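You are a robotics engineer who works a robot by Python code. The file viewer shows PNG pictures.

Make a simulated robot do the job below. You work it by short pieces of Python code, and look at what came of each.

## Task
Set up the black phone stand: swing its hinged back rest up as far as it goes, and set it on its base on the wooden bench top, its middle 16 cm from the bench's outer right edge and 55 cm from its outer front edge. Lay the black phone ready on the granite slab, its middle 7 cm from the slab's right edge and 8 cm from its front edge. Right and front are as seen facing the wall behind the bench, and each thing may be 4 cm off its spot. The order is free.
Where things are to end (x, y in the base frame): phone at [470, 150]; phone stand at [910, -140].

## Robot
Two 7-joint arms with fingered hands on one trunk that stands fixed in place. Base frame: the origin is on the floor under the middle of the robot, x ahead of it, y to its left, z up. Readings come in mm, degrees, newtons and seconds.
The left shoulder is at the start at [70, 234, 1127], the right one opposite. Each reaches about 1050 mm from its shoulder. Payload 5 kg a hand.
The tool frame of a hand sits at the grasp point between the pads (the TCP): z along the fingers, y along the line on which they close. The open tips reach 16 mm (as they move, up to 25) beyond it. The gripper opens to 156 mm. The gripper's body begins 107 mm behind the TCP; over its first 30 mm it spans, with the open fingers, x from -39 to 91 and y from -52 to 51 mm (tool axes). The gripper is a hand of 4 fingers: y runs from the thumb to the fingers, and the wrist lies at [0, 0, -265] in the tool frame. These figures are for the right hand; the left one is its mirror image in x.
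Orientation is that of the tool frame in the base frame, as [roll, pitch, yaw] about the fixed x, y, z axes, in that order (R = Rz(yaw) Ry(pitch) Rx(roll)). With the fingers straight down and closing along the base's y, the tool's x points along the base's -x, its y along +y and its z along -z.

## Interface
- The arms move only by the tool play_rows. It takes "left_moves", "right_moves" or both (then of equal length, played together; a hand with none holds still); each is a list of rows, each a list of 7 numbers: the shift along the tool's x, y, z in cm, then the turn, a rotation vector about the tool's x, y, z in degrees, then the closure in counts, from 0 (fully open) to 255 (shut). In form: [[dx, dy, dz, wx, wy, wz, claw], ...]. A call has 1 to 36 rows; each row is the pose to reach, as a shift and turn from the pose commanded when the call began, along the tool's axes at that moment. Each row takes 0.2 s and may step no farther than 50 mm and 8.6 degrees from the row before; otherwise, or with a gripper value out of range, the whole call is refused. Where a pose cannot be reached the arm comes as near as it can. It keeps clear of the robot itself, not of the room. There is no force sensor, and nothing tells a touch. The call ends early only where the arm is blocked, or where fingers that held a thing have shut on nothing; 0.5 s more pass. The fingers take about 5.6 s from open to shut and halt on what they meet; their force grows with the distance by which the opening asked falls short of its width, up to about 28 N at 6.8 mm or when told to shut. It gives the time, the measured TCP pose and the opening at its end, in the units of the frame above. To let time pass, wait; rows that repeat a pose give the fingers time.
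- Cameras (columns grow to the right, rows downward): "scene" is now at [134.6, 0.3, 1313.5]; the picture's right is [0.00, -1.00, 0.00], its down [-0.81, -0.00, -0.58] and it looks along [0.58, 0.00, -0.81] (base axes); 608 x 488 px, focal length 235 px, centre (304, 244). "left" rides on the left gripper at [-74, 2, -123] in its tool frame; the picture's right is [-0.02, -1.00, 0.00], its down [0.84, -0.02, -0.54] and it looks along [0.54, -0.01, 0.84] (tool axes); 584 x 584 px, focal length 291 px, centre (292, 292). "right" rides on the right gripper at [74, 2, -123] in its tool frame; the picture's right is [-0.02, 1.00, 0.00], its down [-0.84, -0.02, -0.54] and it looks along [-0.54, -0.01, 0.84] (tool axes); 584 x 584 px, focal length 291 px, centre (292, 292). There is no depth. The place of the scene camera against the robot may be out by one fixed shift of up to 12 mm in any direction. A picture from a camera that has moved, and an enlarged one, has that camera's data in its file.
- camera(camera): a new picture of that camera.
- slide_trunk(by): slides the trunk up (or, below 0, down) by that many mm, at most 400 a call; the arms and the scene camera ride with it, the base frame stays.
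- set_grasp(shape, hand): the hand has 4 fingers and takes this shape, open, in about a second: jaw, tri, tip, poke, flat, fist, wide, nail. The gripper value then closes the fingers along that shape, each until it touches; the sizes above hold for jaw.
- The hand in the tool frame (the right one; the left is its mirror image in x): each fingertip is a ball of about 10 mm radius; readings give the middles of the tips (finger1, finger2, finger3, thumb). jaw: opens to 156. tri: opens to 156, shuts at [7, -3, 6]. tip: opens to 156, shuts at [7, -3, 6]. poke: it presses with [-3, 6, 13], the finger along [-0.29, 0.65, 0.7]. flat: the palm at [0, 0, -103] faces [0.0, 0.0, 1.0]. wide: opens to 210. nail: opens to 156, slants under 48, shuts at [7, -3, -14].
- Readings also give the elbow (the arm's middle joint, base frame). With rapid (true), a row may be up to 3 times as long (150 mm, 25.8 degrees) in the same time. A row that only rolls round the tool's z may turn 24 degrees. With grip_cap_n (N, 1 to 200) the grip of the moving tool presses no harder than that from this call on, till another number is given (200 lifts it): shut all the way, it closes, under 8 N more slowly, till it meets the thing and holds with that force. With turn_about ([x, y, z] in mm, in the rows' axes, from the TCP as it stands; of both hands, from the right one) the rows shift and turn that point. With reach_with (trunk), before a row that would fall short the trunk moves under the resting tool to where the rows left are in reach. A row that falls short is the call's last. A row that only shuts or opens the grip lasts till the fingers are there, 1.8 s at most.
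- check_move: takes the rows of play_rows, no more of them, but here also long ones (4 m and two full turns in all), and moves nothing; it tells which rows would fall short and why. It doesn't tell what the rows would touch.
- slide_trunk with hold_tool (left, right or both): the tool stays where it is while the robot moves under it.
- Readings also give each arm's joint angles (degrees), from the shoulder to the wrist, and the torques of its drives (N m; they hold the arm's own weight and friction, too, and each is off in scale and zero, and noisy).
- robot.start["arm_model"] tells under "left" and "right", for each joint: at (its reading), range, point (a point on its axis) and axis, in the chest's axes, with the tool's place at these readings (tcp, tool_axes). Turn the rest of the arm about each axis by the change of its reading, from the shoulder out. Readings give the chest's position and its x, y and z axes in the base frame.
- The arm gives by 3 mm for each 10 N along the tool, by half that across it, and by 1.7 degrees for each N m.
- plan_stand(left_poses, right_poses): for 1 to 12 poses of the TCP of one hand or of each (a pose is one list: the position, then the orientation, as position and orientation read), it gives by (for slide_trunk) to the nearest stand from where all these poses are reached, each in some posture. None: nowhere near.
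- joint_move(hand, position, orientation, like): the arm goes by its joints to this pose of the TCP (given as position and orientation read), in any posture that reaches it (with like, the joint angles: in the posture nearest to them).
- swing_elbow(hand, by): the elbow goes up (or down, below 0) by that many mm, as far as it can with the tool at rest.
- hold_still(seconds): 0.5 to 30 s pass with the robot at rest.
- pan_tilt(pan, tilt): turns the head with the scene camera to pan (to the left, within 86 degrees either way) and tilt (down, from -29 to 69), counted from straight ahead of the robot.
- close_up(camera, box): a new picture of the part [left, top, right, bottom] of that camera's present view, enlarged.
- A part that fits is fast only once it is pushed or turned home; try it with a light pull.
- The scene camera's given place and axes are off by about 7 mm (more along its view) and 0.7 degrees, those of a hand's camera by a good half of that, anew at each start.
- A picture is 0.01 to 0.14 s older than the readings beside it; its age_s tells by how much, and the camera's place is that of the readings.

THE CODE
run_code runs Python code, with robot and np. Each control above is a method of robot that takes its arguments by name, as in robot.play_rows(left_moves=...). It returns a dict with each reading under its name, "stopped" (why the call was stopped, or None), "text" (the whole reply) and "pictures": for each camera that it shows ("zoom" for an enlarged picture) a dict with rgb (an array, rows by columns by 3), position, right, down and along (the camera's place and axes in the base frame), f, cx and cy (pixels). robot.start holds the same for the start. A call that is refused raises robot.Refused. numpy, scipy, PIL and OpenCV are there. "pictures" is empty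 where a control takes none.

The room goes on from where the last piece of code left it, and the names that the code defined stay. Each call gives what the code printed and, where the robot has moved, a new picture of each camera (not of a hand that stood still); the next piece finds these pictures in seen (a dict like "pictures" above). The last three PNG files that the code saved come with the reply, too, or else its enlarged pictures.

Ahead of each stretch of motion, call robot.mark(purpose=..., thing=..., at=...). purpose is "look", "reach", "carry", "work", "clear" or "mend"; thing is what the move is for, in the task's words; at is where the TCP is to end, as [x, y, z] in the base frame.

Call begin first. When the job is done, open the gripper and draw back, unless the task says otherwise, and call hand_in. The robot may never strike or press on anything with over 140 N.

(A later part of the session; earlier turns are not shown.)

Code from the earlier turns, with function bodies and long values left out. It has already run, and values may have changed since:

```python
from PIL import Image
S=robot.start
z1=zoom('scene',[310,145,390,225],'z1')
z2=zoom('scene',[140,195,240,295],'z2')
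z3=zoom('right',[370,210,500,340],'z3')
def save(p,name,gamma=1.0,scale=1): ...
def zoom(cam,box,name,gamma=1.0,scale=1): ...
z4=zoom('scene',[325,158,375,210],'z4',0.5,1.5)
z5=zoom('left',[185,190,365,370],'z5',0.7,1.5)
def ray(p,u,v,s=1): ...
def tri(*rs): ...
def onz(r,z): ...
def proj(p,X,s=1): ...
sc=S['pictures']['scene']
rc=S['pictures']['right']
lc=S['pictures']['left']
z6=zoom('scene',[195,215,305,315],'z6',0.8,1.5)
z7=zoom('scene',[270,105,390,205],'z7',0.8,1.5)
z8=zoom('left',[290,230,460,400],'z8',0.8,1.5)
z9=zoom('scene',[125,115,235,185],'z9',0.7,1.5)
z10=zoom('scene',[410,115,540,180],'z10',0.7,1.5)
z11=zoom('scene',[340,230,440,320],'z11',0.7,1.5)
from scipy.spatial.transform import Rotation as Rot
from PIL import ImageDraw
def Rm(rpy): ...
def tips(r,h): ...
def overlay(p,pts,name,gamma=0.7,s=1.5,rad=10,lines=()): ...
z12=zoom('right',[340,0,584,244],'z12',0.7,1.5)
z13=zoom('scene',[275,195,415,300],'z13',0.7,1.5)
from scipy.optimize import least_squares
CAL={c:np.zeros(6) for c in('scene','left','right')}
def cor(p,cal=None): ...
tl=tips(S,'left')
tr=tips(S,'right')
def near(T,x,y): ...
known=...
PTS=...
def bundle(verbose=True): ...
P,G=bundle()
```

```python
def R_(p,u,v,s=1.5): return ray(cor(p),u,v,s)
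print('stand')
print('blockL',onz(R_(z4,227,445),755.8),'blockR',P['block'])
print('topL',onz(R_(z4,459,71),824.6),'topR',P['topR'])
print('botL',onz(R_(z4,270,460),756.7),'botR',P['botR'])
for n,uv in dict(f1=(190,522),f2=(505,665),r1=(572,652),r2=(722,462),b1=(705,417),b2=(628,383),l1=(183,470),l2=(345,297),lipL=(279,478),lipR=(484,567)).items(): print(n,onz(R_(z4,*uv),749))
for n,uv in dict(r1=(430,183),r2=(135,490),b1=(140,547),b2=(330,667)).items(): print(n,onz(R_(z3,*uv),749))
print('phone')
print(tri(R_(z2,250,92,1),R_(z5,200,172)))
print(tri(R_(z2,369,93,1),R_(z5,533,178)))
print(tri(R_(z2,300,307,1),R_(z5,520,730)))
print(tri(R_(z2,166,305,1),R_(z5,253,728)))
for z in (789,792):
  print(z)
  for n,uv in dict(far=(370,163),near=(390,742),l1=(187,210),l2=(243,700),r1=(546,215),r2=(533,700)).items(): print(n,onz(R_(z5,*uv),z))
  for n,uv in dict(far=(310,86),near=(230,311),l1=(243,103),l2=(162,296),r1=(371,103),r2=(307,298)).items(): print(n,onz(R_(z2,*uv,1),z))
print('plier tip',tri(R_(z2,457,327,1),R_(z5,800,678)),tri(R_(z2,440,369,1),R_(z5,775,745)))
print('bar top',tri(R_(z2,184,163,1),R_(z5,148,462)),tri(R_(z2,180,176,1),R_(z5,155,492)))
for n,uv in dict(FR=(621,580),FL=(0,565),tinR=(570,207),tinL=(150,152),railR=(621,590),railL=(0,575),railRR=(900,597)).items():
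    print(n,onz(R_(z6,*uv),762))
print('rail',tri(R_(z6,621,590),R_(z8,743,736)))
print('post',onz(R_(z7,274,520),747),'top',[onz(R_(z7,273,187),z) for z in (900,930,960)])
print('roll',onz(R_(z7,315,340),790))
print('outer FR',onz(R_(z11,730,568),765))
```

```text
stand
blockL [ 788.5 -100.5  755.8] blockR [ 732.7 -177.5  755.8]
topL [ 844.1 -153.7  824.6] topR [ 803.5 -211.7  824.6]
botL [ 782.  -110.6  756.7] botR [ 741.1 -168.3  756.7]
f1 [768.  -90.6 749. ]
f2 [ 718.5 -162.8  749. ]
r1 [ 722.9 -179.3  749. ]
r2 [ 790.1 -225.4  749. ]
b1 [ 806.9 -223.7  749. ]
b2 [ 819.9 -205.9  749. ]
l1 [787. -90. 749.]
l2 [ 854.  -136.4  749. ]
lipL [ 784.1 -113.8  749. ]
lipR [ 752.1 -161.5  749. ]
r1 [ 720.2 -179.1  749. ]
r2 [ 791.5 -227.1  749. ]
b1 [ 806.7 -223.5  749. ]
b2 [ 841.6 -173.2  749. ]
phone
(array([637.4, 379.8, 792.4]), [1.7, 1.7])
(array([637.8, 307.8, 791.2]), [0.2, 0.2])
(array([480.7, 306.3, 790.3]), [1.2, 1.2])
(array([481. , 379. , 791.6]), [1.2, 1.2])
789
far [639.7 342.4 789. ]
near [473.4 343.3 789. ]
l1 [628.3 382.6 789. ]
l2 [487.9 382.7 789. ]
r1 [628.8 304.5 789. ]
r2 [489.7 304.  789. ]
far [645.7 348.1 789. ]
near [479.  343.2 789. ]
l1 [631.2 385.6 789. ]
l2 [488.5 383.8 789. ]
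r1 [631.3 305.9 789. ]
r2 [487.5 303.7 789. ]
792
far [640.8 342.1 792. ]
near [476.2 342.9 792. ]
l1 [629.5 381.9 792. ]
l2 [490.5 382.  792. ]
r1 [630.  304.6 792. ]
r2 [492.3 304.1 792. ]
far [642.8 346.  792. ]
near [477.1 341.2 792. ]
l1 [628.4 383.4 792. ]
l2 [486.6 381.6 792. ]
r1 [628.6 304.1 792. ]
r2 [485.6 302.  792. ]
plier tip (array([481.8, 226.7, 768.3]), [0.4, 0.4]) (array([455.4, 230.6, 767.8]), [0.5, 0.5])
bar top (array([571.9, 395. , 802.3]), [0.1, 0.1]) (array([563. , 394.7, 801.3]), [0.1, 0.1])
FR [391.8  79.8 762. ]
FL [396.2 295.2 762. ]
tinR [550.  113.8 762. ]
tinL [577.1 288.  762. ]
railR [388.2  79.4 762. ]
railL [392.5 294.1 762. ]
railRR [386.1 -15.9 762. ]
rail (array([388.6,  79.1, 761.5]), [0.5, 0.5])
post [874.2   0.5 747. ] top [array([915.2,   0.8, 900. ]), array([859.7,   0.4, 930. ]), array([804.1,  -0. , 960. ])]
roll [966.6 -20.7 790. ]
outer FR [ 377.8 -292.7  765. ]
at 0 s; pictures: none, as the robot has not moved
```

```python
def zoom(cam,box,name,gamma=1.0,scale=1.5):
    r=robot.close_up(camera=cam,box=[int(b) for b in box])
    p=r['pictures']['zoom'];p['cam']=cam
    save(p,name,gamma,scale)
    return p
z14=zoom('scene',[165,222,220,266],'z14',0.55)
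z15=zoom('left',[215,205,310,300],'z15',0.55)
z16=zoom('scene',[255,280,295,312],'z16',0.55)
for n,uv in dict(a=(206,408),b=(200,460),c=(219,517),d=(551,415),e=(562,470),f=(540,537)).items(): print(n,onz(R_(z5,*uv),781))
```

```text
a [574.3 385.5 781. ]
b [559.4 388.5 781. ]
c [542.3 385.4 781. ]
d [574.1 301.6 781. ]
e [558.4 298.4 781. ]
f [538.  303.3 781. ]
at 0 s; pictures: z14.png, z15.png, z16.png
```

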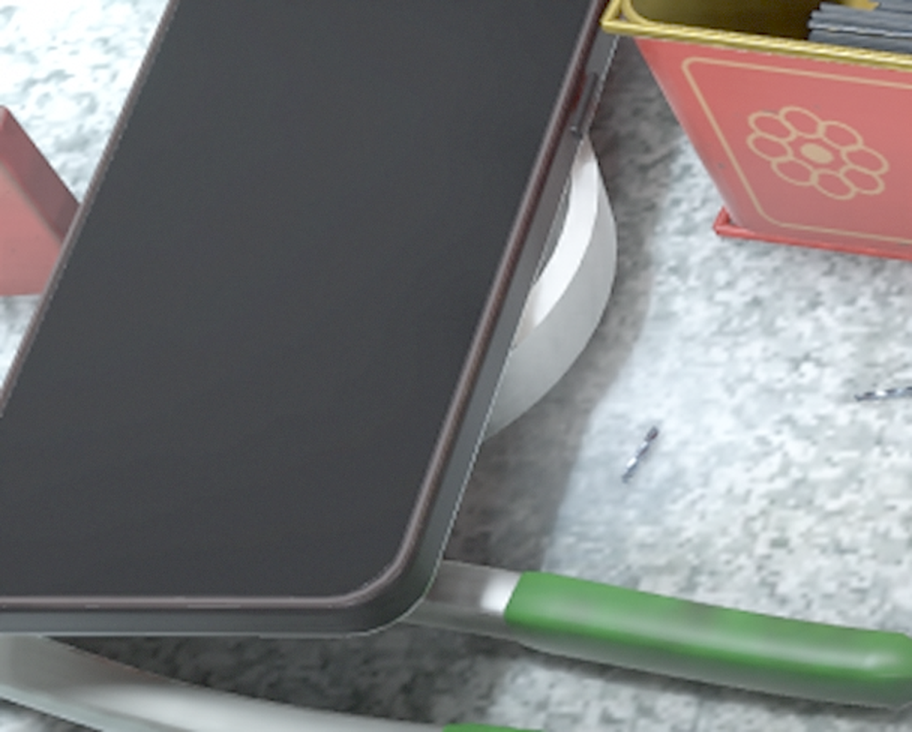

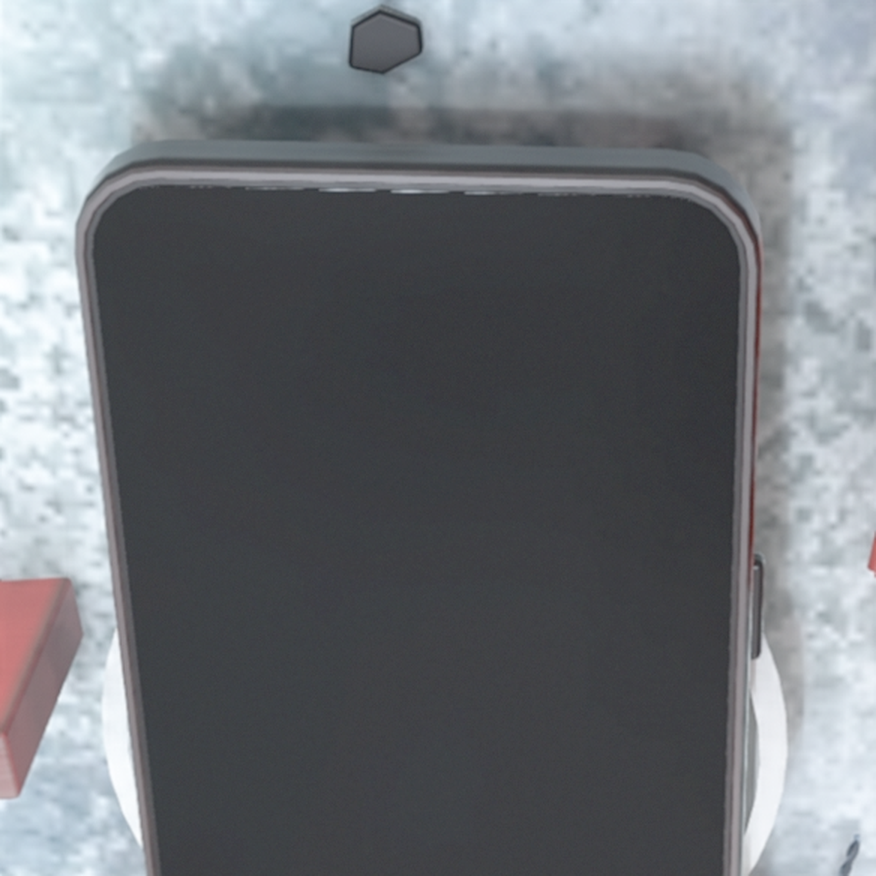

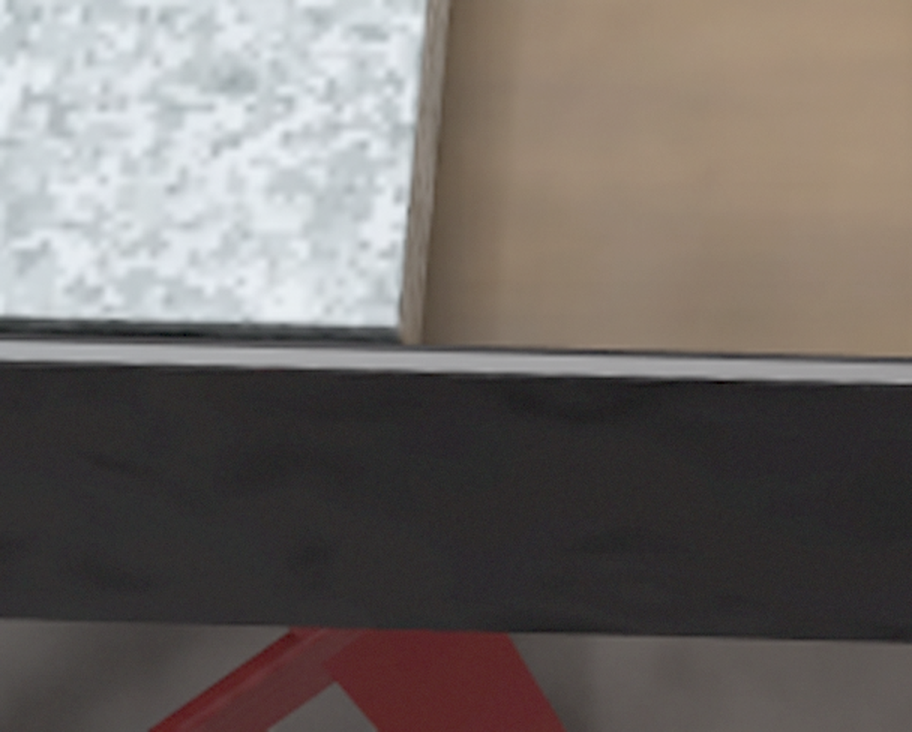

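```python
def onplane(r,p0,n):
    o,d=r;n=np.array(n,float);return o+d*((np.array(p0)-o)@n)/(d@n)
a=onz(R_(z14,200,611),791);print(a,onplane(R_(z14,205,635),a,[1,0,0]))
a=onz(R_(z14,482,350),791);print(a,onplane(R_(z14,510,350),a,[0,1,0]))
a=onz(R_(z15,400,166),791);print(a,onplane(R_(z15,400,143),a,[1,0,0]))
a=onz(R_(z14,611,285),762);print('roll',a,onplane(R_(z14,590,255),a,[0,1,0]))
print('rail',onz(R_(z16,400,328),762),onz(R_(z16,400,345),762),onz(R_(z16,400,370),762))
z17=zoom('left',[400,340,460,400],'z17',0.55)
```

```text
[477.6 336.  791. ] [477.6 338.4 783.8]
[529.1 305.5 791. ] [534.9 305.5 783. ]
[640.9 344.9 791. ] [640.9 345.6 783.5]
roll [564.5 303.7 762. ] [563.8 303.7 771.7]
rail [391.6  79.7 762. ] [389.6  79.6 762. ] [386.7  79.3 762. ]
at 0 s; pictures: z17.png
```

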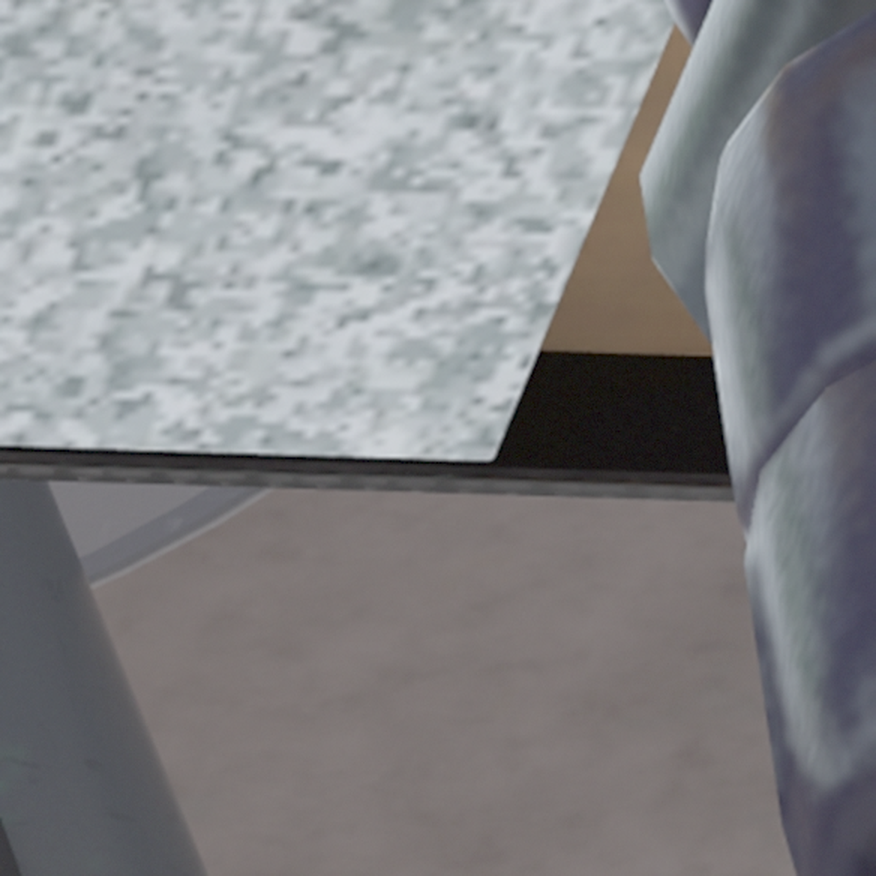

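```python
print('rail',onz(R_(z17,496,462),762),onz(R_(z17,496,470),762),onz(R_(z17,496,495),762), onz(R_(z17,560,352),743.3))
# placement search
def sd_phone(pts,c,th,L=165,W=78,r=11):
    t=np.radians(th);R=np.array([[np.cos(t),np.sin(t)],[-np.sin(t),np.cos(t)]])
    q=np.abs((np.array(pts)-c)@R.T)-[L/2-r,W/2-r]
    return np.linalg.norm(np.maximum(q,0),axis=1)+np.minimum(q.max(1),0)-r
tin=np.linspace([548.5,108],[576.5,288],60)
pl=np.vstack([np.linspace([482,232],[493,297],15),np.linspace([455.5,236],[462,305],15)])
res=[]
for th in range(-90,91,5):
    t=np.radians(th);ex=71.5*abs(np.cos(t))+28*abs(np.sin(t))+11;ey=71.5*abs(np.sin(t))+28*abs(np.cos(t))+11
    best=None
    for x in range(450,500):
        for y in range(125,180):
            if np.hypot(x-470,y-150)>26: continue
            c=np.array([x,y])
            m=(sd_phone(tin,c,th).min(),sd_phone(pl,c,th).min()-6,x-ex-391.5)
            s=min(m)
            if best is None or s>best[0]: best=(s,x,y,np.round(m,1),round(y-ey-80,1))
    print(th,best)
```

```text
rail [392.1  80.1 762. ] [390.8  79.8 762. ] [386.9  78.7 762. ] [389.4  64.5 743.3]
-90 (np.float64(18.5), 463, 125, array([46.5, 18.5, 32.5]), np.float64(-37.5))
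-85 (np.float64(17.65705398207848), 477, 125, array([30.7, 17.7, 40.4]), np.float64(-39.7))
-80 (np.float64(16.0061886839716), 477, 125, array([28.5, 16. , 34.5]), np.float64(-41.3))
-75 (np.float64(15.114205624476675), 464, 125, array([38.2, 15.1, 15.9]), np.float64(-42.3))
-70 (np.float64(15.223403436907248), 469, 125, array([29.9, 15.2, 15.7]), np.float64(-42.8))
-65 (np.float64(15.906176248513816), 474, 125, array([21.3, 16. , 15.9]), np.float64(-42.6))
-60 (np.float64(14.42081637058736), 477, 125, array([14.4, 18.2, 14.5]), np.float64(-41.9))
-55 (np.float64(9.818571748695128), 477, 125, array([ 9.8, 19.5, 10.6]), np.float64(-40.6))
-50 (np.float64(5.610832761454738), 476, 125, array([ 5.6, 21.4,  6.1]), np.float64(-38.8))
-45 (np.float64(1.1428752719385216), 474, 125, array([ 1.7, 25.5,  1.1]), np.float64(-36.4))
-40 (np.float64(-3.0495889376302294), 473, 166, array([-3. , -2.6, -2.3]), np.float64(7.6))
-35 (np.float64(-4.00458528228787), 474, 173, array([-3.9, -4. , -3.1]), np.float64(18.1))
-30 (np.float64(-4.420816370587374), 474, 171, array([-4.3,  2. , -4.4]), np.float64(20.0))
-25 (np.float64(-4.540951538494026), 475, 175, array([-4.5,  2. , -4.1]), np.float64(28.4))
-20 (np.float64(-4.264586399311156), 475, 171, array([-4.3,  9.4, -4.3]), np.float64(29.2))
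-15 (np.float64(-3.0785883446590105), 476, 175, array([-3.1,  8.6, -2.8]), np.float64(38.4))
-10 (np.float64(-1.7759033150468895), 476, 171, array([-1.7, 15.5, -1.8]), np.float64(40.0))
-5 (np.float64(-1.250249930299212), 475, 175, array([-1.3, 12.4, -1.2]), np.float64(49.9))
0 (np.float64(-1.0148774846735211), 473, 175, array([-1., 12., -1.]), np.float64(56.0))
5 (np.float64(-3.076305626434606), 474, 175, array([-3.1, 11.1, -2.2]), np.float64(49.9))
10 (np.float64(-3.7759033150468895), 474, 175, array([-3.7,  9.7, -3.8]), np.float64(44.0))
15 (np.float64(-4.773050164354848), 475, 174, array([-4.8,  9.2, -3.8]), np.float64(37.4))
20 (np.float64(-4.264586399311156), 475, 175, array([-4.2,  6.2, -4.3]), np.float64(33.2))
25 (np.float64(-4.016186054739405), 476, 175, array([-4. ,  4.1, -3.1]), np.float64(28.4))
30 (np.float64(-2.4208163705873744), 476, 175, array([-2.3,  1.4, -2.4]), np.float64(24.0))
35 (np.float64(-1.1295113844922184), 476, 168, array([-1.1,  4. , -1.1]), np.float64(13.1))
40 (np.float64(0.7395063090096023), 477, 168, array([0.7, 0.8, 1.7]), np.float64(9.6))
45 (np.float64(3.1428752719385216), 476, 156, array([3.2, 4.5, 3.1]), np.float64(-5.4))
50 (np.float64(5.554352201160157), 476, 146, array([5.6, 5.7, 6.1]), np.float64(-17.8))
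55 (np.float64(8.55302756080846), 475, 131, array([ 8.6, 11.6,  8.6]), np.float64(-34.6))
60 (np.float64(12.50128869403568), 475, 126, array([12.5, 13.4, 12.5]), np.float64(-40.9))
65 (np.float64(13.800879413634785), 472, 125, array([20.4, 13.8, 13.9]), np.float64(-42.6))
70 (np.float64(16.151352144000214), 470, 125, array([27.9, 16.2, 16.7]), np.float64(-42.8))
75 (np.float64(18.042123463800408), 469, 125, array([34.7, 18. , 20.9]), np.float64(-42.3))
80 (np.float64(19.511299251853117), 463, 125, array([46.7, 19.5, 20.5]), np.float64(-41.3))
85 (np.float64(19.748791808022276), 463, 125, array([47.7, 19.7, 26.4]), np.float64(-39.7))
90 (np.float64(18.5), 463, 125, array([46.5, 18.5, 32.5]), np.float64(-37.5))
at 0 s; pictures: none, as the robot has not moved
```

```python
from scipy.spatial.transform import Slerp
AM=S['arm_model']
CMD={h:[np.array(S[h+'_position'],float),Rm(S[h+'_orientation']),0] for h in('left','right')}
def rpy(R): return Rot.from_matrix(R).as_euler('xyz',degrees=True)
def cnt(w): return float(np.clip(round(255*(1-w/156)),0,255))
def rows_of(h,poses):
    p0,R0,_=CMD[h]
    return [[*map(float,R0.T@(np.array(p)-p0)/10),*map(float,Rot.from_matrix(R0.T@R).as_rotvec(degrees=True)),float(round(c))] for p,R,c in poses]
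def Rz(a): return Rot.from_euler('z',a,degrees=True).as_matrix()
RD=Rm([180,0,180])
def chk(h,poses):
    r=robot.check_move(**{h+'_moves':rows_of(h,poses)});print(r['text']);return r
def placepose(c,th,z,off=42): return np.array([c[0]-off*np.cos(np.radians(th)),c[1]-off*np.sin(np.radians(th)),z]),Rz(th)@RD
for th in (48,0,-55):
    print('==',th)
    chk('left',[([517,343,850],RD,98),([517,343,800],RD,98),([517,343,860],RD,98),(*placepose((474,148),th,860),98),(*placepose((474,148),th,782),98)])
hv=np.array([0.582,0.813,0]);hv/=np.linalg.norm(hv);bv=np.array([hv[1],-hv[0],0]);Z=np.array([0,0,1.])
H=np.array([760.6,-139,753])
def uv_(a): return np.cos(np.radians(a))*bv+np.sin(np.radians(a))*Z
def nv_(a): return -np.sin(np.radians(a))*bv+np.cos(np.radians(a))*Z
def spose(a,off=12,s=72,H=H):
    z=-nv_(a-off);y=hv;x=np.cross(y,z)
    return H+s*uv_(a),np.array([x,y,z]).T
print(spose(42),rpy(spose(42)[1]))
chk('left',[(*spose(a),98) for a in (42,55,70,80,90)]+[(*spose(75,H=np.array([880,-118,753])),98)])
print('post',tri(R_(sc,401,222,1),R_(rc,262,370,1)), onz(R_(rc,282,188,1),0),onz(R_(rc,52,196,1),150))
```

```text
== 48
left hand would fall short: row 4, 5 (row 4: joint 6, 7 at its end (1 is at the shoulder); short by 120.0 mm and 24.0 degrees; another posture of the arm reaches the last pose; with reach_with the robot looks for a place from which the rows are in reach)
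left fingertips at the last pose, as now bent (base frame): [[395.0, 191.0, 775.0], [365.0, 159.0, 775.0], [496.0, 41.0, 775.0], [526.0, 74.0, 775.0]]
== 0
every row is in reach
left fingertips at the last pose, as now bent (base frame): [[454.0, 235.0, 775.0], [410.0, 235.0, 775.0], [410.0, 59.0, 775.0], [454.0, 59.0, 775.0]]
== -55
every row is in reach
left fingertips at the last pose, as now bent (base frame): [[534.0, 214.0, 775.0], [509.0, 250.0, 775.0], [365.0, 149.0, 775.0], [390.0, 113.0, 775.0]]
(array([ 804.1, -170.1,  801.2]), array([[-0.7,  0.6,  0.4],
       [ 0.5,  0.8, -0.3],
       [-0.5,  0. , -0.9]])) [180.   30.  144.4]
every row is in reach
left fingertips at the last pose, as now bent (base frame): [[958.0, -67.0, 838.0], [942.0, -55.0, 799.0], [840.0, -198.0, 798.0], [856.0, -210.0, 838.0]]
post (array([ 734.5, -361.6,  814.7]), [121.5, 121.5]) [ 827.7 -410.     0. ] [  800.1 -1157.8   150. ]
at 0 s; pictures: scene
```

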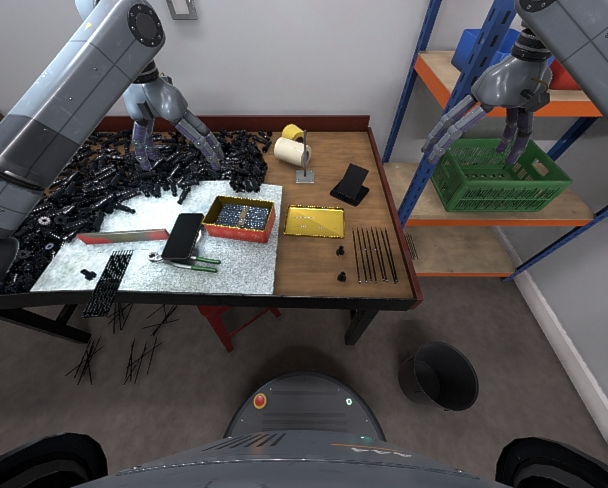

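```python
def fk(h,q,chest=np.array([0,0,1127.1])):
    m=AM[h];R=np.eye(3);t=np.zeros(3);pts=[]
    for i in range(7):
        p=np.array(m['point'][i]);a=np.array(m['axis'][i]);pts.append(R@p+t+chest)
        Ri=Rot.from_rotvec(a/np.linalg.norm(a)*np.radians(q[i]-m['at'][i])).as_matrix()
        t=R@(p-Ri@p)+t;R=R@Ri
    return R@np.array(m['tcp'])+t+chest,R@np.array(m['tool_axes']).T,np.array(pts)
def ik_margin(h,p,R,dz,q0):
    from scipy.optimize import minimize
    rg=np.array(AM[h]['range']);ch=np.array([0,0,1127.1+dz])
    def eq(x):
        P_,R_2,_=fk(h,x[:7],ch);return np.r_[(P_-p)/10,Rot.from_matrix(R_2@R.T).as_rotvec(degrees=True)]
    o=minimize(lambda x:-x[7],np.r_[q0,0],constraints=[dict(type='eq',fun=eq),dict(type='ineq',fun=lambda x:np.r_[x[:7]-rg[:,0]-x[7],rg[:,1]-x[:7]-x[7]])],method='SLSQP',options=dict(maxiter=200))
    return o.x[:7],o.x[7],np.abs(eq(o.x)).max(),fk(h,o.x[:7],ch)[2][3]
q0=np.array(S['left_joint angles'])
for dz in (0,80,130,180,230,280):
    for th in (45,):
        for z in (780,815):
            print(dz,th,z,ik_margin('left',*placepose((474,153),th,z),dz,q0))
p,R=placepose((474,153),46,815)
print(robot.plan_stand(left_poses=[[*map(float,p),*map(float,rpy(R))]])['text'])
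```

```text
0 45 780 (array([  10.7,   20.3,  -32.6,  134.5,   29.8, -128.7,  185.7]), np.float64(-13.720870660261948), np.float64(1.2609102082337729e-08), array([159.2, 339.2, 802.5]))
0 45 815 (array([  15.2,   20.7,  -32.2,  136.3,   35.8, -132.9,  189.9]), np.float64(-17.905827557231575), np.float64(8.311292323611775e-08), array([184.7, 341.5, 811.4]))
80 45 780 (array([   1. ,   16.7,  -31.9,  128.3,   16.9, -119.1,  176.1]), np.float64(-4.1440603495154), np.float64(4.013145371573046e-11), array([104. , 318.1, 866.2]))
80 45 815 (array([   5.1,   18.8,  -32.5,  131.3,   22.4, -123.4,  180.4]), np.float64(-8.35566764954601), np.float64(4.282583176973276e-11), array([127.4, 330. , 872.6]))
130 45 780 (array([  -4.1,   12.5,  -30.1,  123.2,    9.4, -113. ,  170. ]), np.float64(2.0226745803004405), np.float64(1.1693828128045424e-10), array([ 73.2, 293.7, 909.4]))
130 45 815 (array([  -0.6,   15.6,  -31.4,  126.9,   14.6, -117.3,  174.3]), np.float64(-2.317252080723236), np.float64(8.602114576206077e-11), array([ 94.3, 311.7, 913.9]))
180 45 780 (array([  -8.5,    6.8,  -27.2,  117.2,    2.2, -106.5,  163.5]), np.float64(8.501863246490252), np.float64(1.6732232097638188e-07), array([ 47.1, 260.5, 956. ]))
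180 45 815 (array([  -5.5,   11. ,  -29.3,  121.5,    7.3, -111.1,  168.1]), np.float64(3.925625636725861), np.float64(3.184310978433082e-08), array([ 64.8, 284.7, 958. ]))
230 45 780 (array([-13.1,  -6.8, -19.5, 109.2, -10.8, -98.8, 151.1]), np.float64(16.17651245372769), np.float64(7.438416105287615e-10), array([  21.2,  181. , 1011.6]))
230 45 815 (array([  -9.6,    4.8,  -26.1,  115.2,    0.1, -104.5,  161.5]), np.float64(10.535914083428898), np.float64(1.7635591142830313e-12), array([  40.4,  248.7, 1005.8]))
280 45 780 (array([-12.8,  -4.3, -19.9, 103.1,  -8.3, -92.4, 153.3]), np.float64(18.72788555514395), np.float64(8.58904058986809e-12), array([  22.3,  196.3, 1059.4]))
280 45 815 (array([-12.9,  -5. , -20.1, 107.7,  -9.1, -97. , 152.6]), np.float64(17.978228730523757), np.float64(2.9537261525547365e-11), array([  21.8,  191.6, 1060. ]))
by: 0.0
at 0 s; pictures: scene
```

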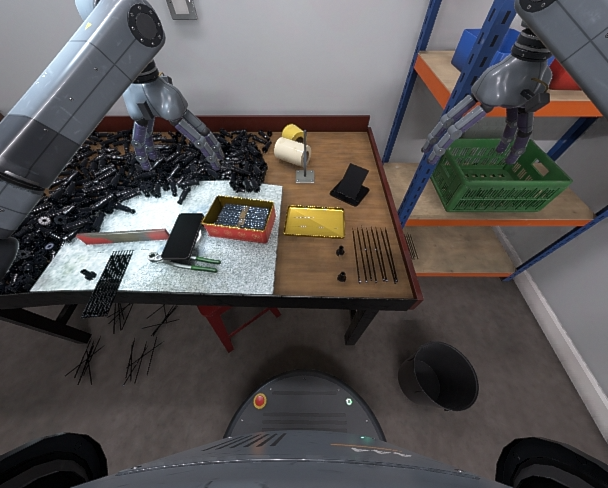

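```python
from scipy.interpolate import PchipInterpolator
def path(h,wps,n=None,v=28,w=6.0):
    "smooth rows through waypoints (p,R,claw)"
    p0,R0,c0=CMD[h];W=[(p0,R0,c0)]+[(np.array(p,float),R,c) for p,R,c in wps]
    Y=np.array([[*p,*Rot.from_matrix(R@R0.T).as_rotvec(degrees=True),c] for p,R,c in W])
    d=np.diff(Y,axis=0)
    L=np.maximum.reduce([np.linalg.norm(d[:,:3],axis=1)/v,np.linalg.norm(d[:,3:6],axis=1)/w,np.abs(d[:,6])/12,np.full(len(d),1e-3)])
    s=np.r_[0,np.cumsum(L)];F=PchipInterpolator(s,Y)
    if n is None: n=int(np.ceil(s[-1]*1.3))+1
    t=np.linspace(0,1,401);vel=np.minimum(1,np.minimum(t,1-t)/0.25);c=np.cumsum(vel);c/=c[-1]
    y=F(np.interp(np.arange(1,n+1)/n,t,c)*s[-1])
    return [(a[:3],Rot.from_rotvec(a[3:6],degrees=True).as_matrix()@R0,a[6]) for a in y]
def show(r,h='left'):
    print('stopped',r['stopped'],'clock',r['clock'])
    for k in('position','orientation','gripper_width','fingertips','joint angles','joint torques','elbow'): print(k,r[h+'_'+k])
    print('chest',r['chest position'])
def go(h,poses,**kw):
    global LAST
    r=robot.play_rows(**{h+'_moves':rows_of(h,poses)},**kw);LAST=r
    if r['stopped'] is None: CMD[h]=[np.array(poses[-1][0],float),poses[-1][1],round(poses[-1][2])]
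    else:
        print(r['text']);CMD[h]=[np.array(r[h+'_position']),Rm(r[h+'_orientation']),round(poses[-1][2])]
    show(r,h);return r
robot.mark(purpose='reach',thing='black phone',at=[517,343,800])
r=go('left',path('left',[([517,343,845],RD,95)],n=12))
z18=zoom('left',[130,30,450,350],'z18',0.7)
z19=zoom('scene',[125,205,235,295],'z19',0.7)
```

```text
stopped None clock 2.9
position [516.1, 342.6, 843.9]
orientation [-179.9, 0.0, 180.0]
gripper_width 94.0
fingertips [[-22.6, 53.7, 6.3], [21.7, 53.9, 5.6], [22.2, -54.8, 6.2], [-22.5, -57.7, 6.9]]
joint angles [57.4, 80.7, -59.0, 128.1, 85.3, -92.1, 135.9]
joint torques [17.64, 8.17, 14.11, 2.85, -1.67, 0.06, -0.25]
elbow [149.0, 579.3, 1096.6]
chest [-0.1, 0.2, 1127.0]
at 3 s; pictures: scene, left, z18.png, z19.png
```

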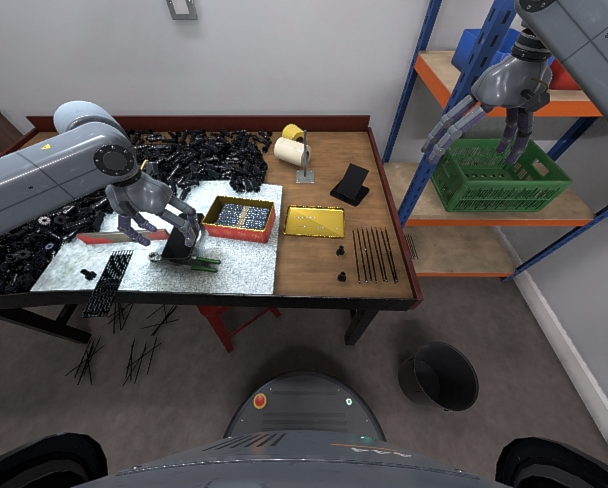

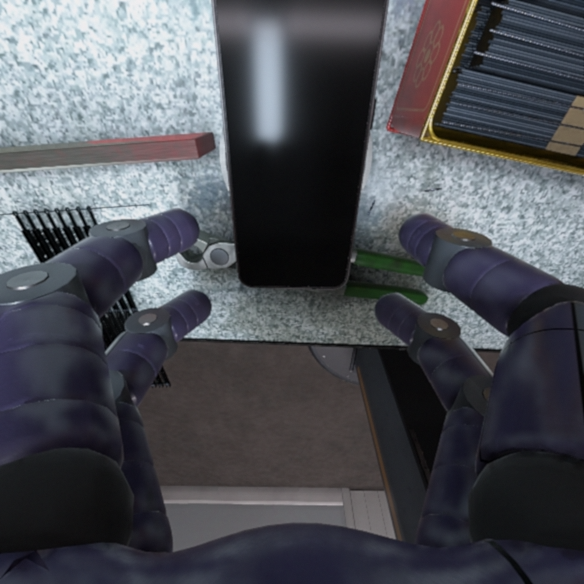

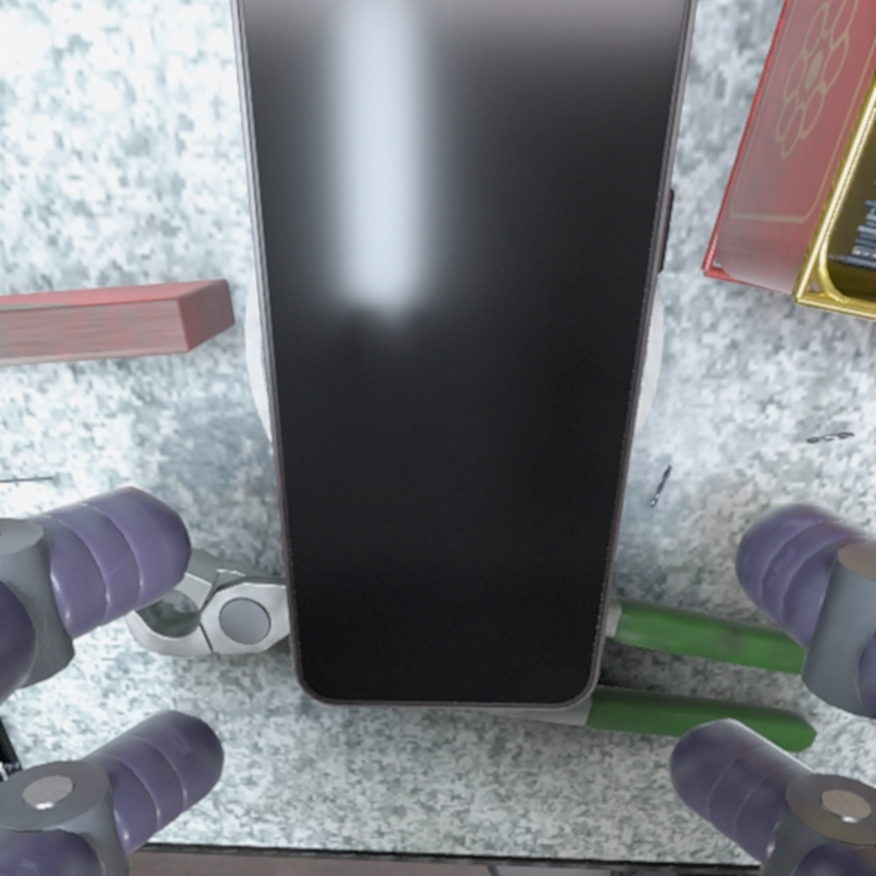

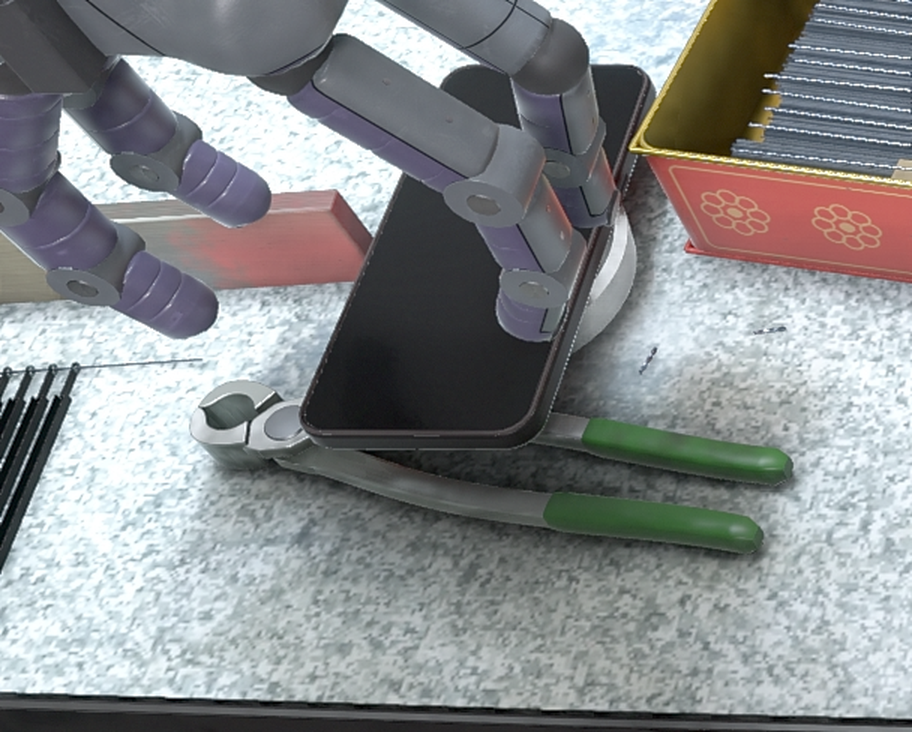

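```python
t=tips(r,'left');print(t)
known+=[(near(t,494,397),z19,(187,305),1.5,5),(near(t,539,397),z19,(241,198),1.5,5),(near(t,494,287),z19,(527,310),1.5,6),
(near(t,539,397),z18,(137,543),1.5,8),(near(t,494,397),z18,(180,755),1.5,8),(near(t,539,287),z18,(790,556),1.5,8),(near(t,494,287),z18,(714,765),1.5,8)]
PTS['piv'][0].append((z18,(244,620),1.5))
PTS['mark'][0].append((z18,(661,485),1.5))
PTS['tinT'][0].append((z18,(796,304),1.5))
PTS['tinB'][0].append((z18,(703,273),1.5))
PTS['mark2']=([(z19,(769,330),1.5),(z18,(830,437),1.5)],('slab',0))
PTS['needle']=([(z19,(202,360),1.5),(z18,(53,479),1.5),(z5,(15,525),1.5)],('slab',1))
PTS['bar1']=([(z19,(336,189),1.5),(z18,(177,299),1.5),(z5,(148,462),1.5)],None)
PTS['phNL']=([(z19,(306,428),1.5),(z18,(308,694),1.5),(z5,(254,730),1.5)],('phone',0))
PTS['phNR']=([(z19,(526,428),1.5),(z18,(583,697),1.5),(z5,(518,732),1.5)],('phone',0))
P,G=bundle()
for n,uv in dict(l1=(232,5),l2=(293,660),r1=(698,5),r2=(601,660),near=(440,707)).items(): print(n,onz(R_(z18,*uv),G['phone']-1))
for n,uv in dict(a=(246,330),b=(271,440),c=(663,340),d=(638,432)).items(): print(n,onz(R_(z18,*uv),G['phone']-10))
print('joint',tri(R_(z19,84,288),R_(z18,48,792)),tri(R_(z19,532,291),R_(z18,846,804)))
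print(onplane(R_(z19,84,288),[483,0,0],[1,0,0]),onplane(R_(z18,48,792),[505,0,0],[1,0,0]),onplane(R_(z19,480,202),[483,0,0],[1,0,0]))
```

```text
[[538.7 396.3 837.5]
 [494.4 396.5 838.2]
 [493.9 287.8 837.8]
 [538.6 284.9 837.1]]
cost 23.22312245641769 197 1.7159793784257649
{'scene': [5.2, -12.01, 8.64, 0.28, -0.41, 0.02], 'left': [-1.74, -0.45, 0.03, -0.21, -0.11, 0.17], 'right': [2.96, -2.51, -2.37, 0.01, 0.2, 0.07]} {'bench': np.float64(743.6749508042689), 'phone': np.float64(791.8015587410066), 'rod': np.float64(746.0388345455901), 'rodm': np.float64(746.5221911507082), 'slab': np.float64(762.5964740193456)}
block [ 732.6 -177.6  756.1]
topR [ 803.4 -211.8  824.8]
botR [ 741.  -168.4  757. ]
spot [ 748.5 -208.2  743.8]
corner [1191.5 -280.   743.8]
r1 [ 622.9 -149.8  746. ]
r3 [ 630.1 -179.1  746. ]
r8 [ 626.3 -251.5  746.1]
m1 [ 534.1 -148.4  746.6]
m8 [ 538.  -249.4  746.4]
n1 [ 664.2 -101.8  745.6]
n2 [ 620.8 -101.6  745.5]
bob [ 528.2 -103.   774.6]
piv [493.2 396.5 775.7]
mark [527.8 287.8 762.8]
tinT [575.6 286.4 819.4]
tinB [576.  286.7 764. ]
slabFR [392.2  79.2 762.4]
slabRR [799.4  81.2 762.3]
g1 [493.  295.9 771.8]
mark2 [540.7 247.8 763. ]
needle [526.4 444.3 763.7]
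bar1 [572.2 394.1 803. ]
phNL [480.4 378.1 791.9]
phNR [480.8 306.5 791.7]
l1 [615.5 381.4 790.8]
l2 [489.7 381.6 790.8]
r1 [617.1 303.  790.8]
r2 [491.3 303.2 790.8]
near [476.3 343.9 790.8]
a [564.7 386.7 781.8]
b [542.  383.7 781.8]
c [564.5 297.8 781.8]
d [545.4 300.2 781.8]
joint (array([493. , 419.2, 850.4]), [1.0, 1.0]) (array([493.4, 275.1, 855.3]), [6.9, 6.9])
[483.  407.7 864.3] [505.  409.4 864.3] [483.  273.2 904.8]
at 3 s; pictures: none, as the robot has not moved
```

```python
robot.mark(purpose='reach',thing='black phone',at=[512,343,796])
g=np.array([511.8,343.0,795.8])
ps=path('left',[(g,RD,95)],n=6)+[(g,RD,95),(g,RD,150)]
r=go('left',ps,grip_cap_n=24)
z20=zoom('left',[130,110,450,430],'z20',0.6)
z21=zoom('scene',[135,215,225,287],'z21',0.6)
```

```text
stopped None clock 5.5
position [511.7, 342.8, 795.0]
orientation [-179.9, -0.1, 180.0]
gripper_width 71.3
fingertips [[-22.5, 45.0, 5.7], [22.2, 44.9, 6.7], [21.9, -45.0, 6.2], [-22.0, -44.4, 6.7]]
joint angles [53.0, 80.8, -61.9, 128.0, 80.4, -86.8, 136.0]
joint torques [17.74, 8.4, 13.55, 3.17, -1.91, 0.05, -0.27]
elbow [147.7, 575.8, 1089.4]
chest [-0.1, 0.3, 1127.0]
at 5 s; pictures: scene, left, z20.png, z21.png
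```

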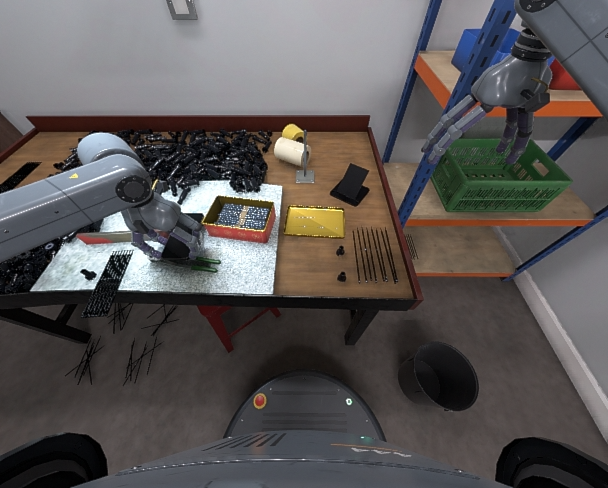

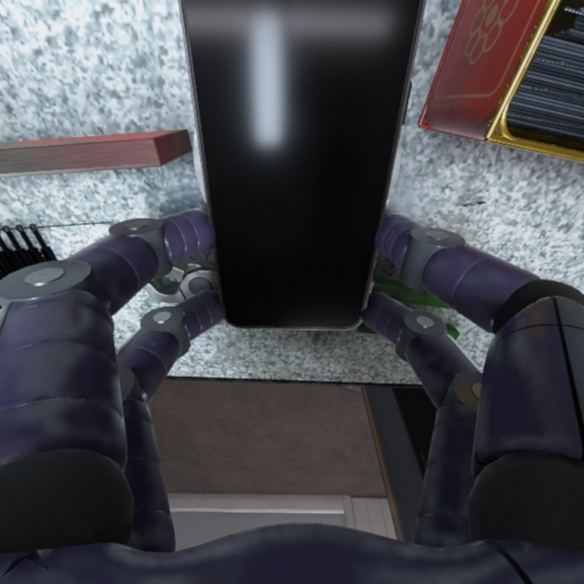

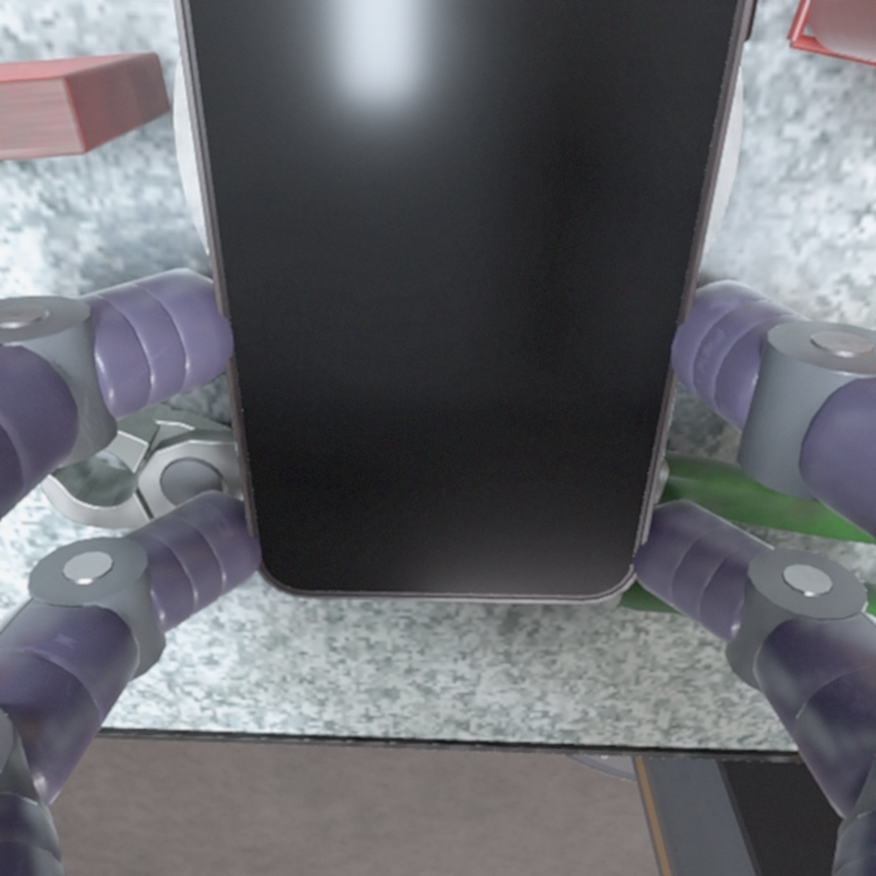

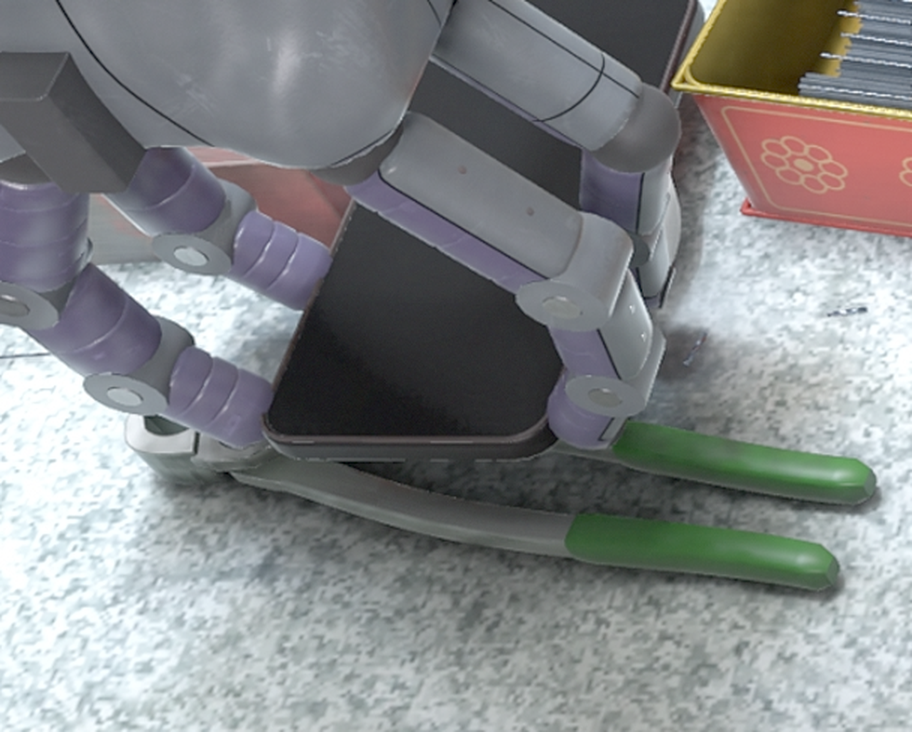

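```python
t=tips(r,'left');print(t)
def rrect(c,th,z,L=165,W=78.4,rr=10):
    pts=[]
    for sx,sy,a0 in((1,1,0),(-1,1,90),(-1,-1,180),(1,-1,270)):
        for a in np.radians(np.linspace(a0,a0+90,6)): pts.append([sx*(L/2-rr)+rr*np.cos(a),sy*(W/2-rr)+rr*np.sin(a),0])
    pts.append(pts[0]);return np.array(pts)@Rz(th).T+[c[0],c[1],z]
z22=zoom('scene',[143,228,203,276],'z22',0.55)
L=[rrect((558.8,342.3),0,791),rrect((558.8,342.3),0,783)]
overlay(z20,t,'a',0.55,lines=L);overlay(z22,t,'b',0.55,lines=L)
```

```text
[[534.2 387.8 789.2]
 [489.5 387.7 788.3]
 [489.8 297.8 788.9]
 [533.7 298.4 788.3]]
at 5 s; pictures: z22.png, a.png, b.png
```

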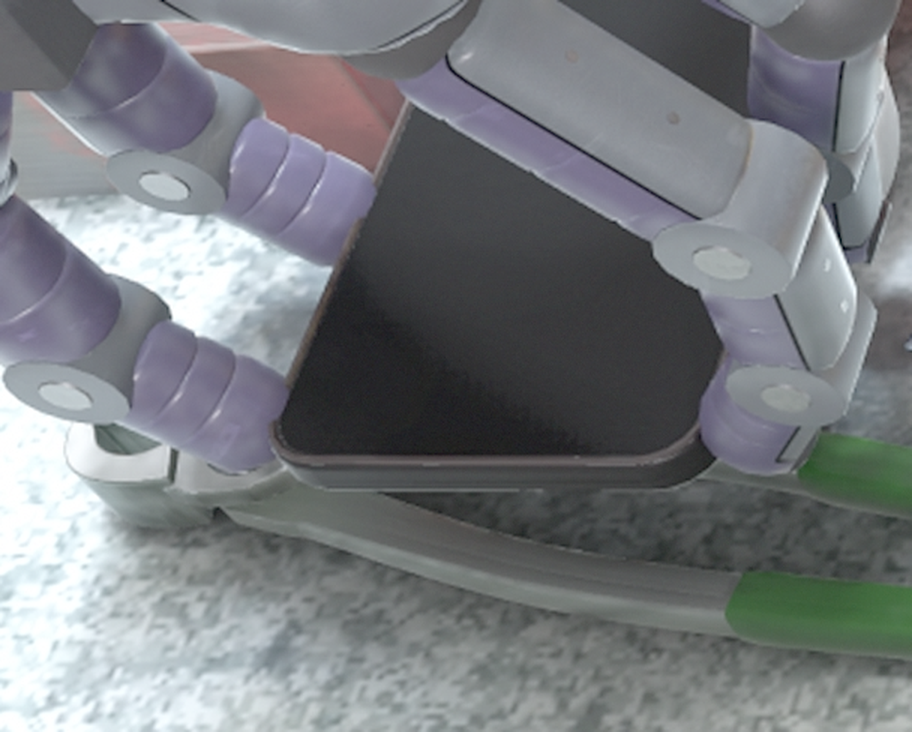

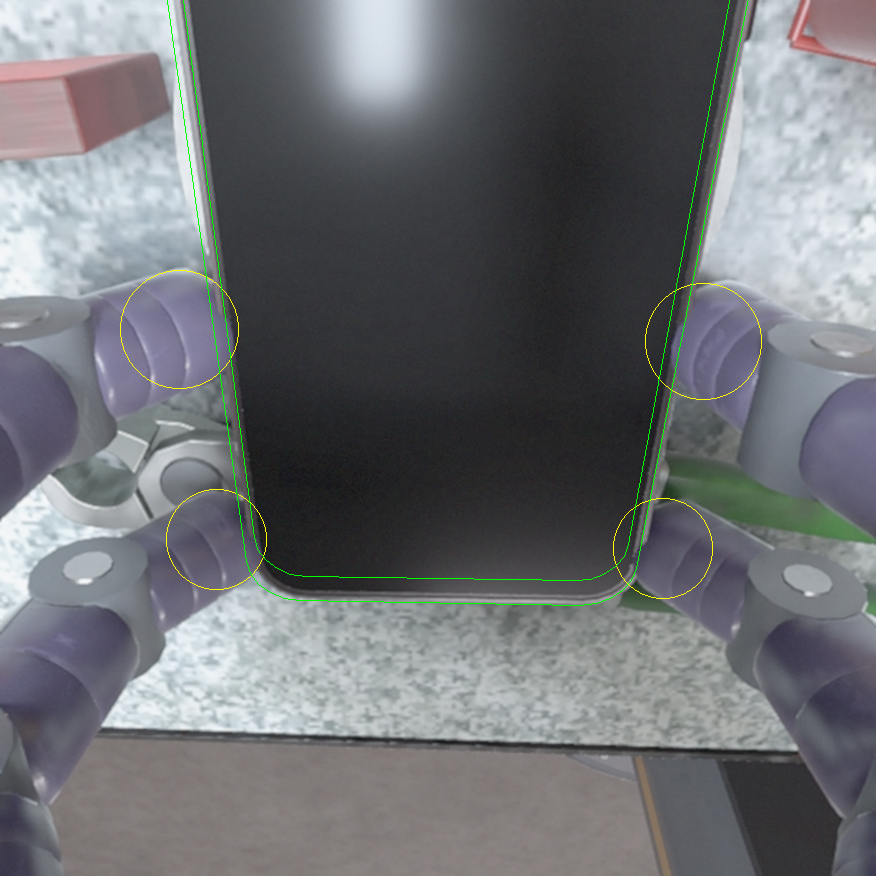

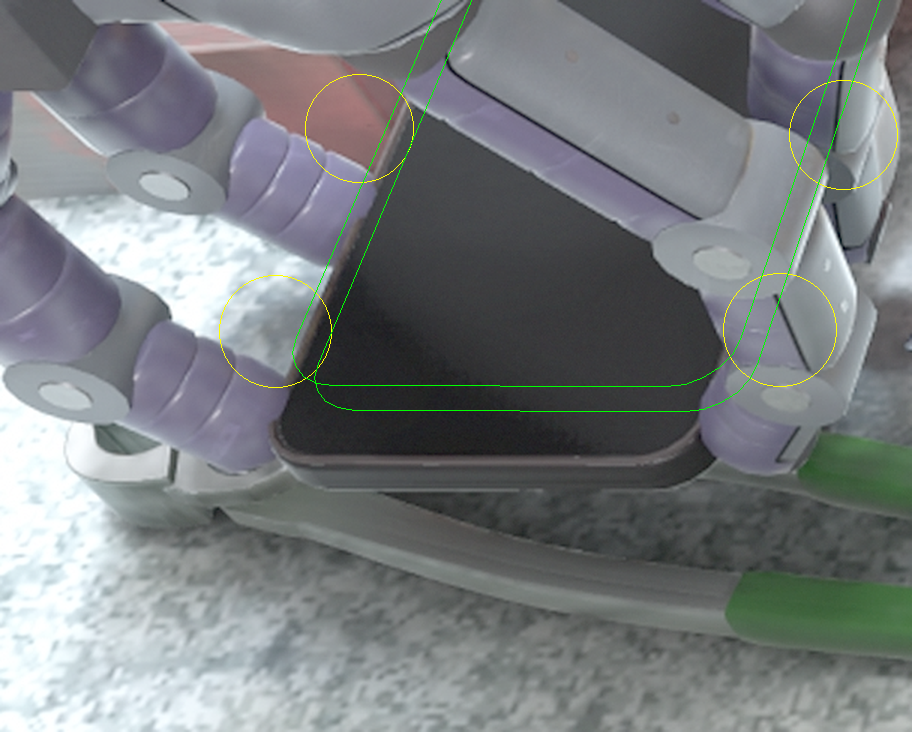

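```python
overlay(cor(z20),t,'a',0.55,lines=L);overlay(cor(z22),t,'b',0.55,lines=L)
```

```text
at 5 s; pictures: a.png, b.png
```

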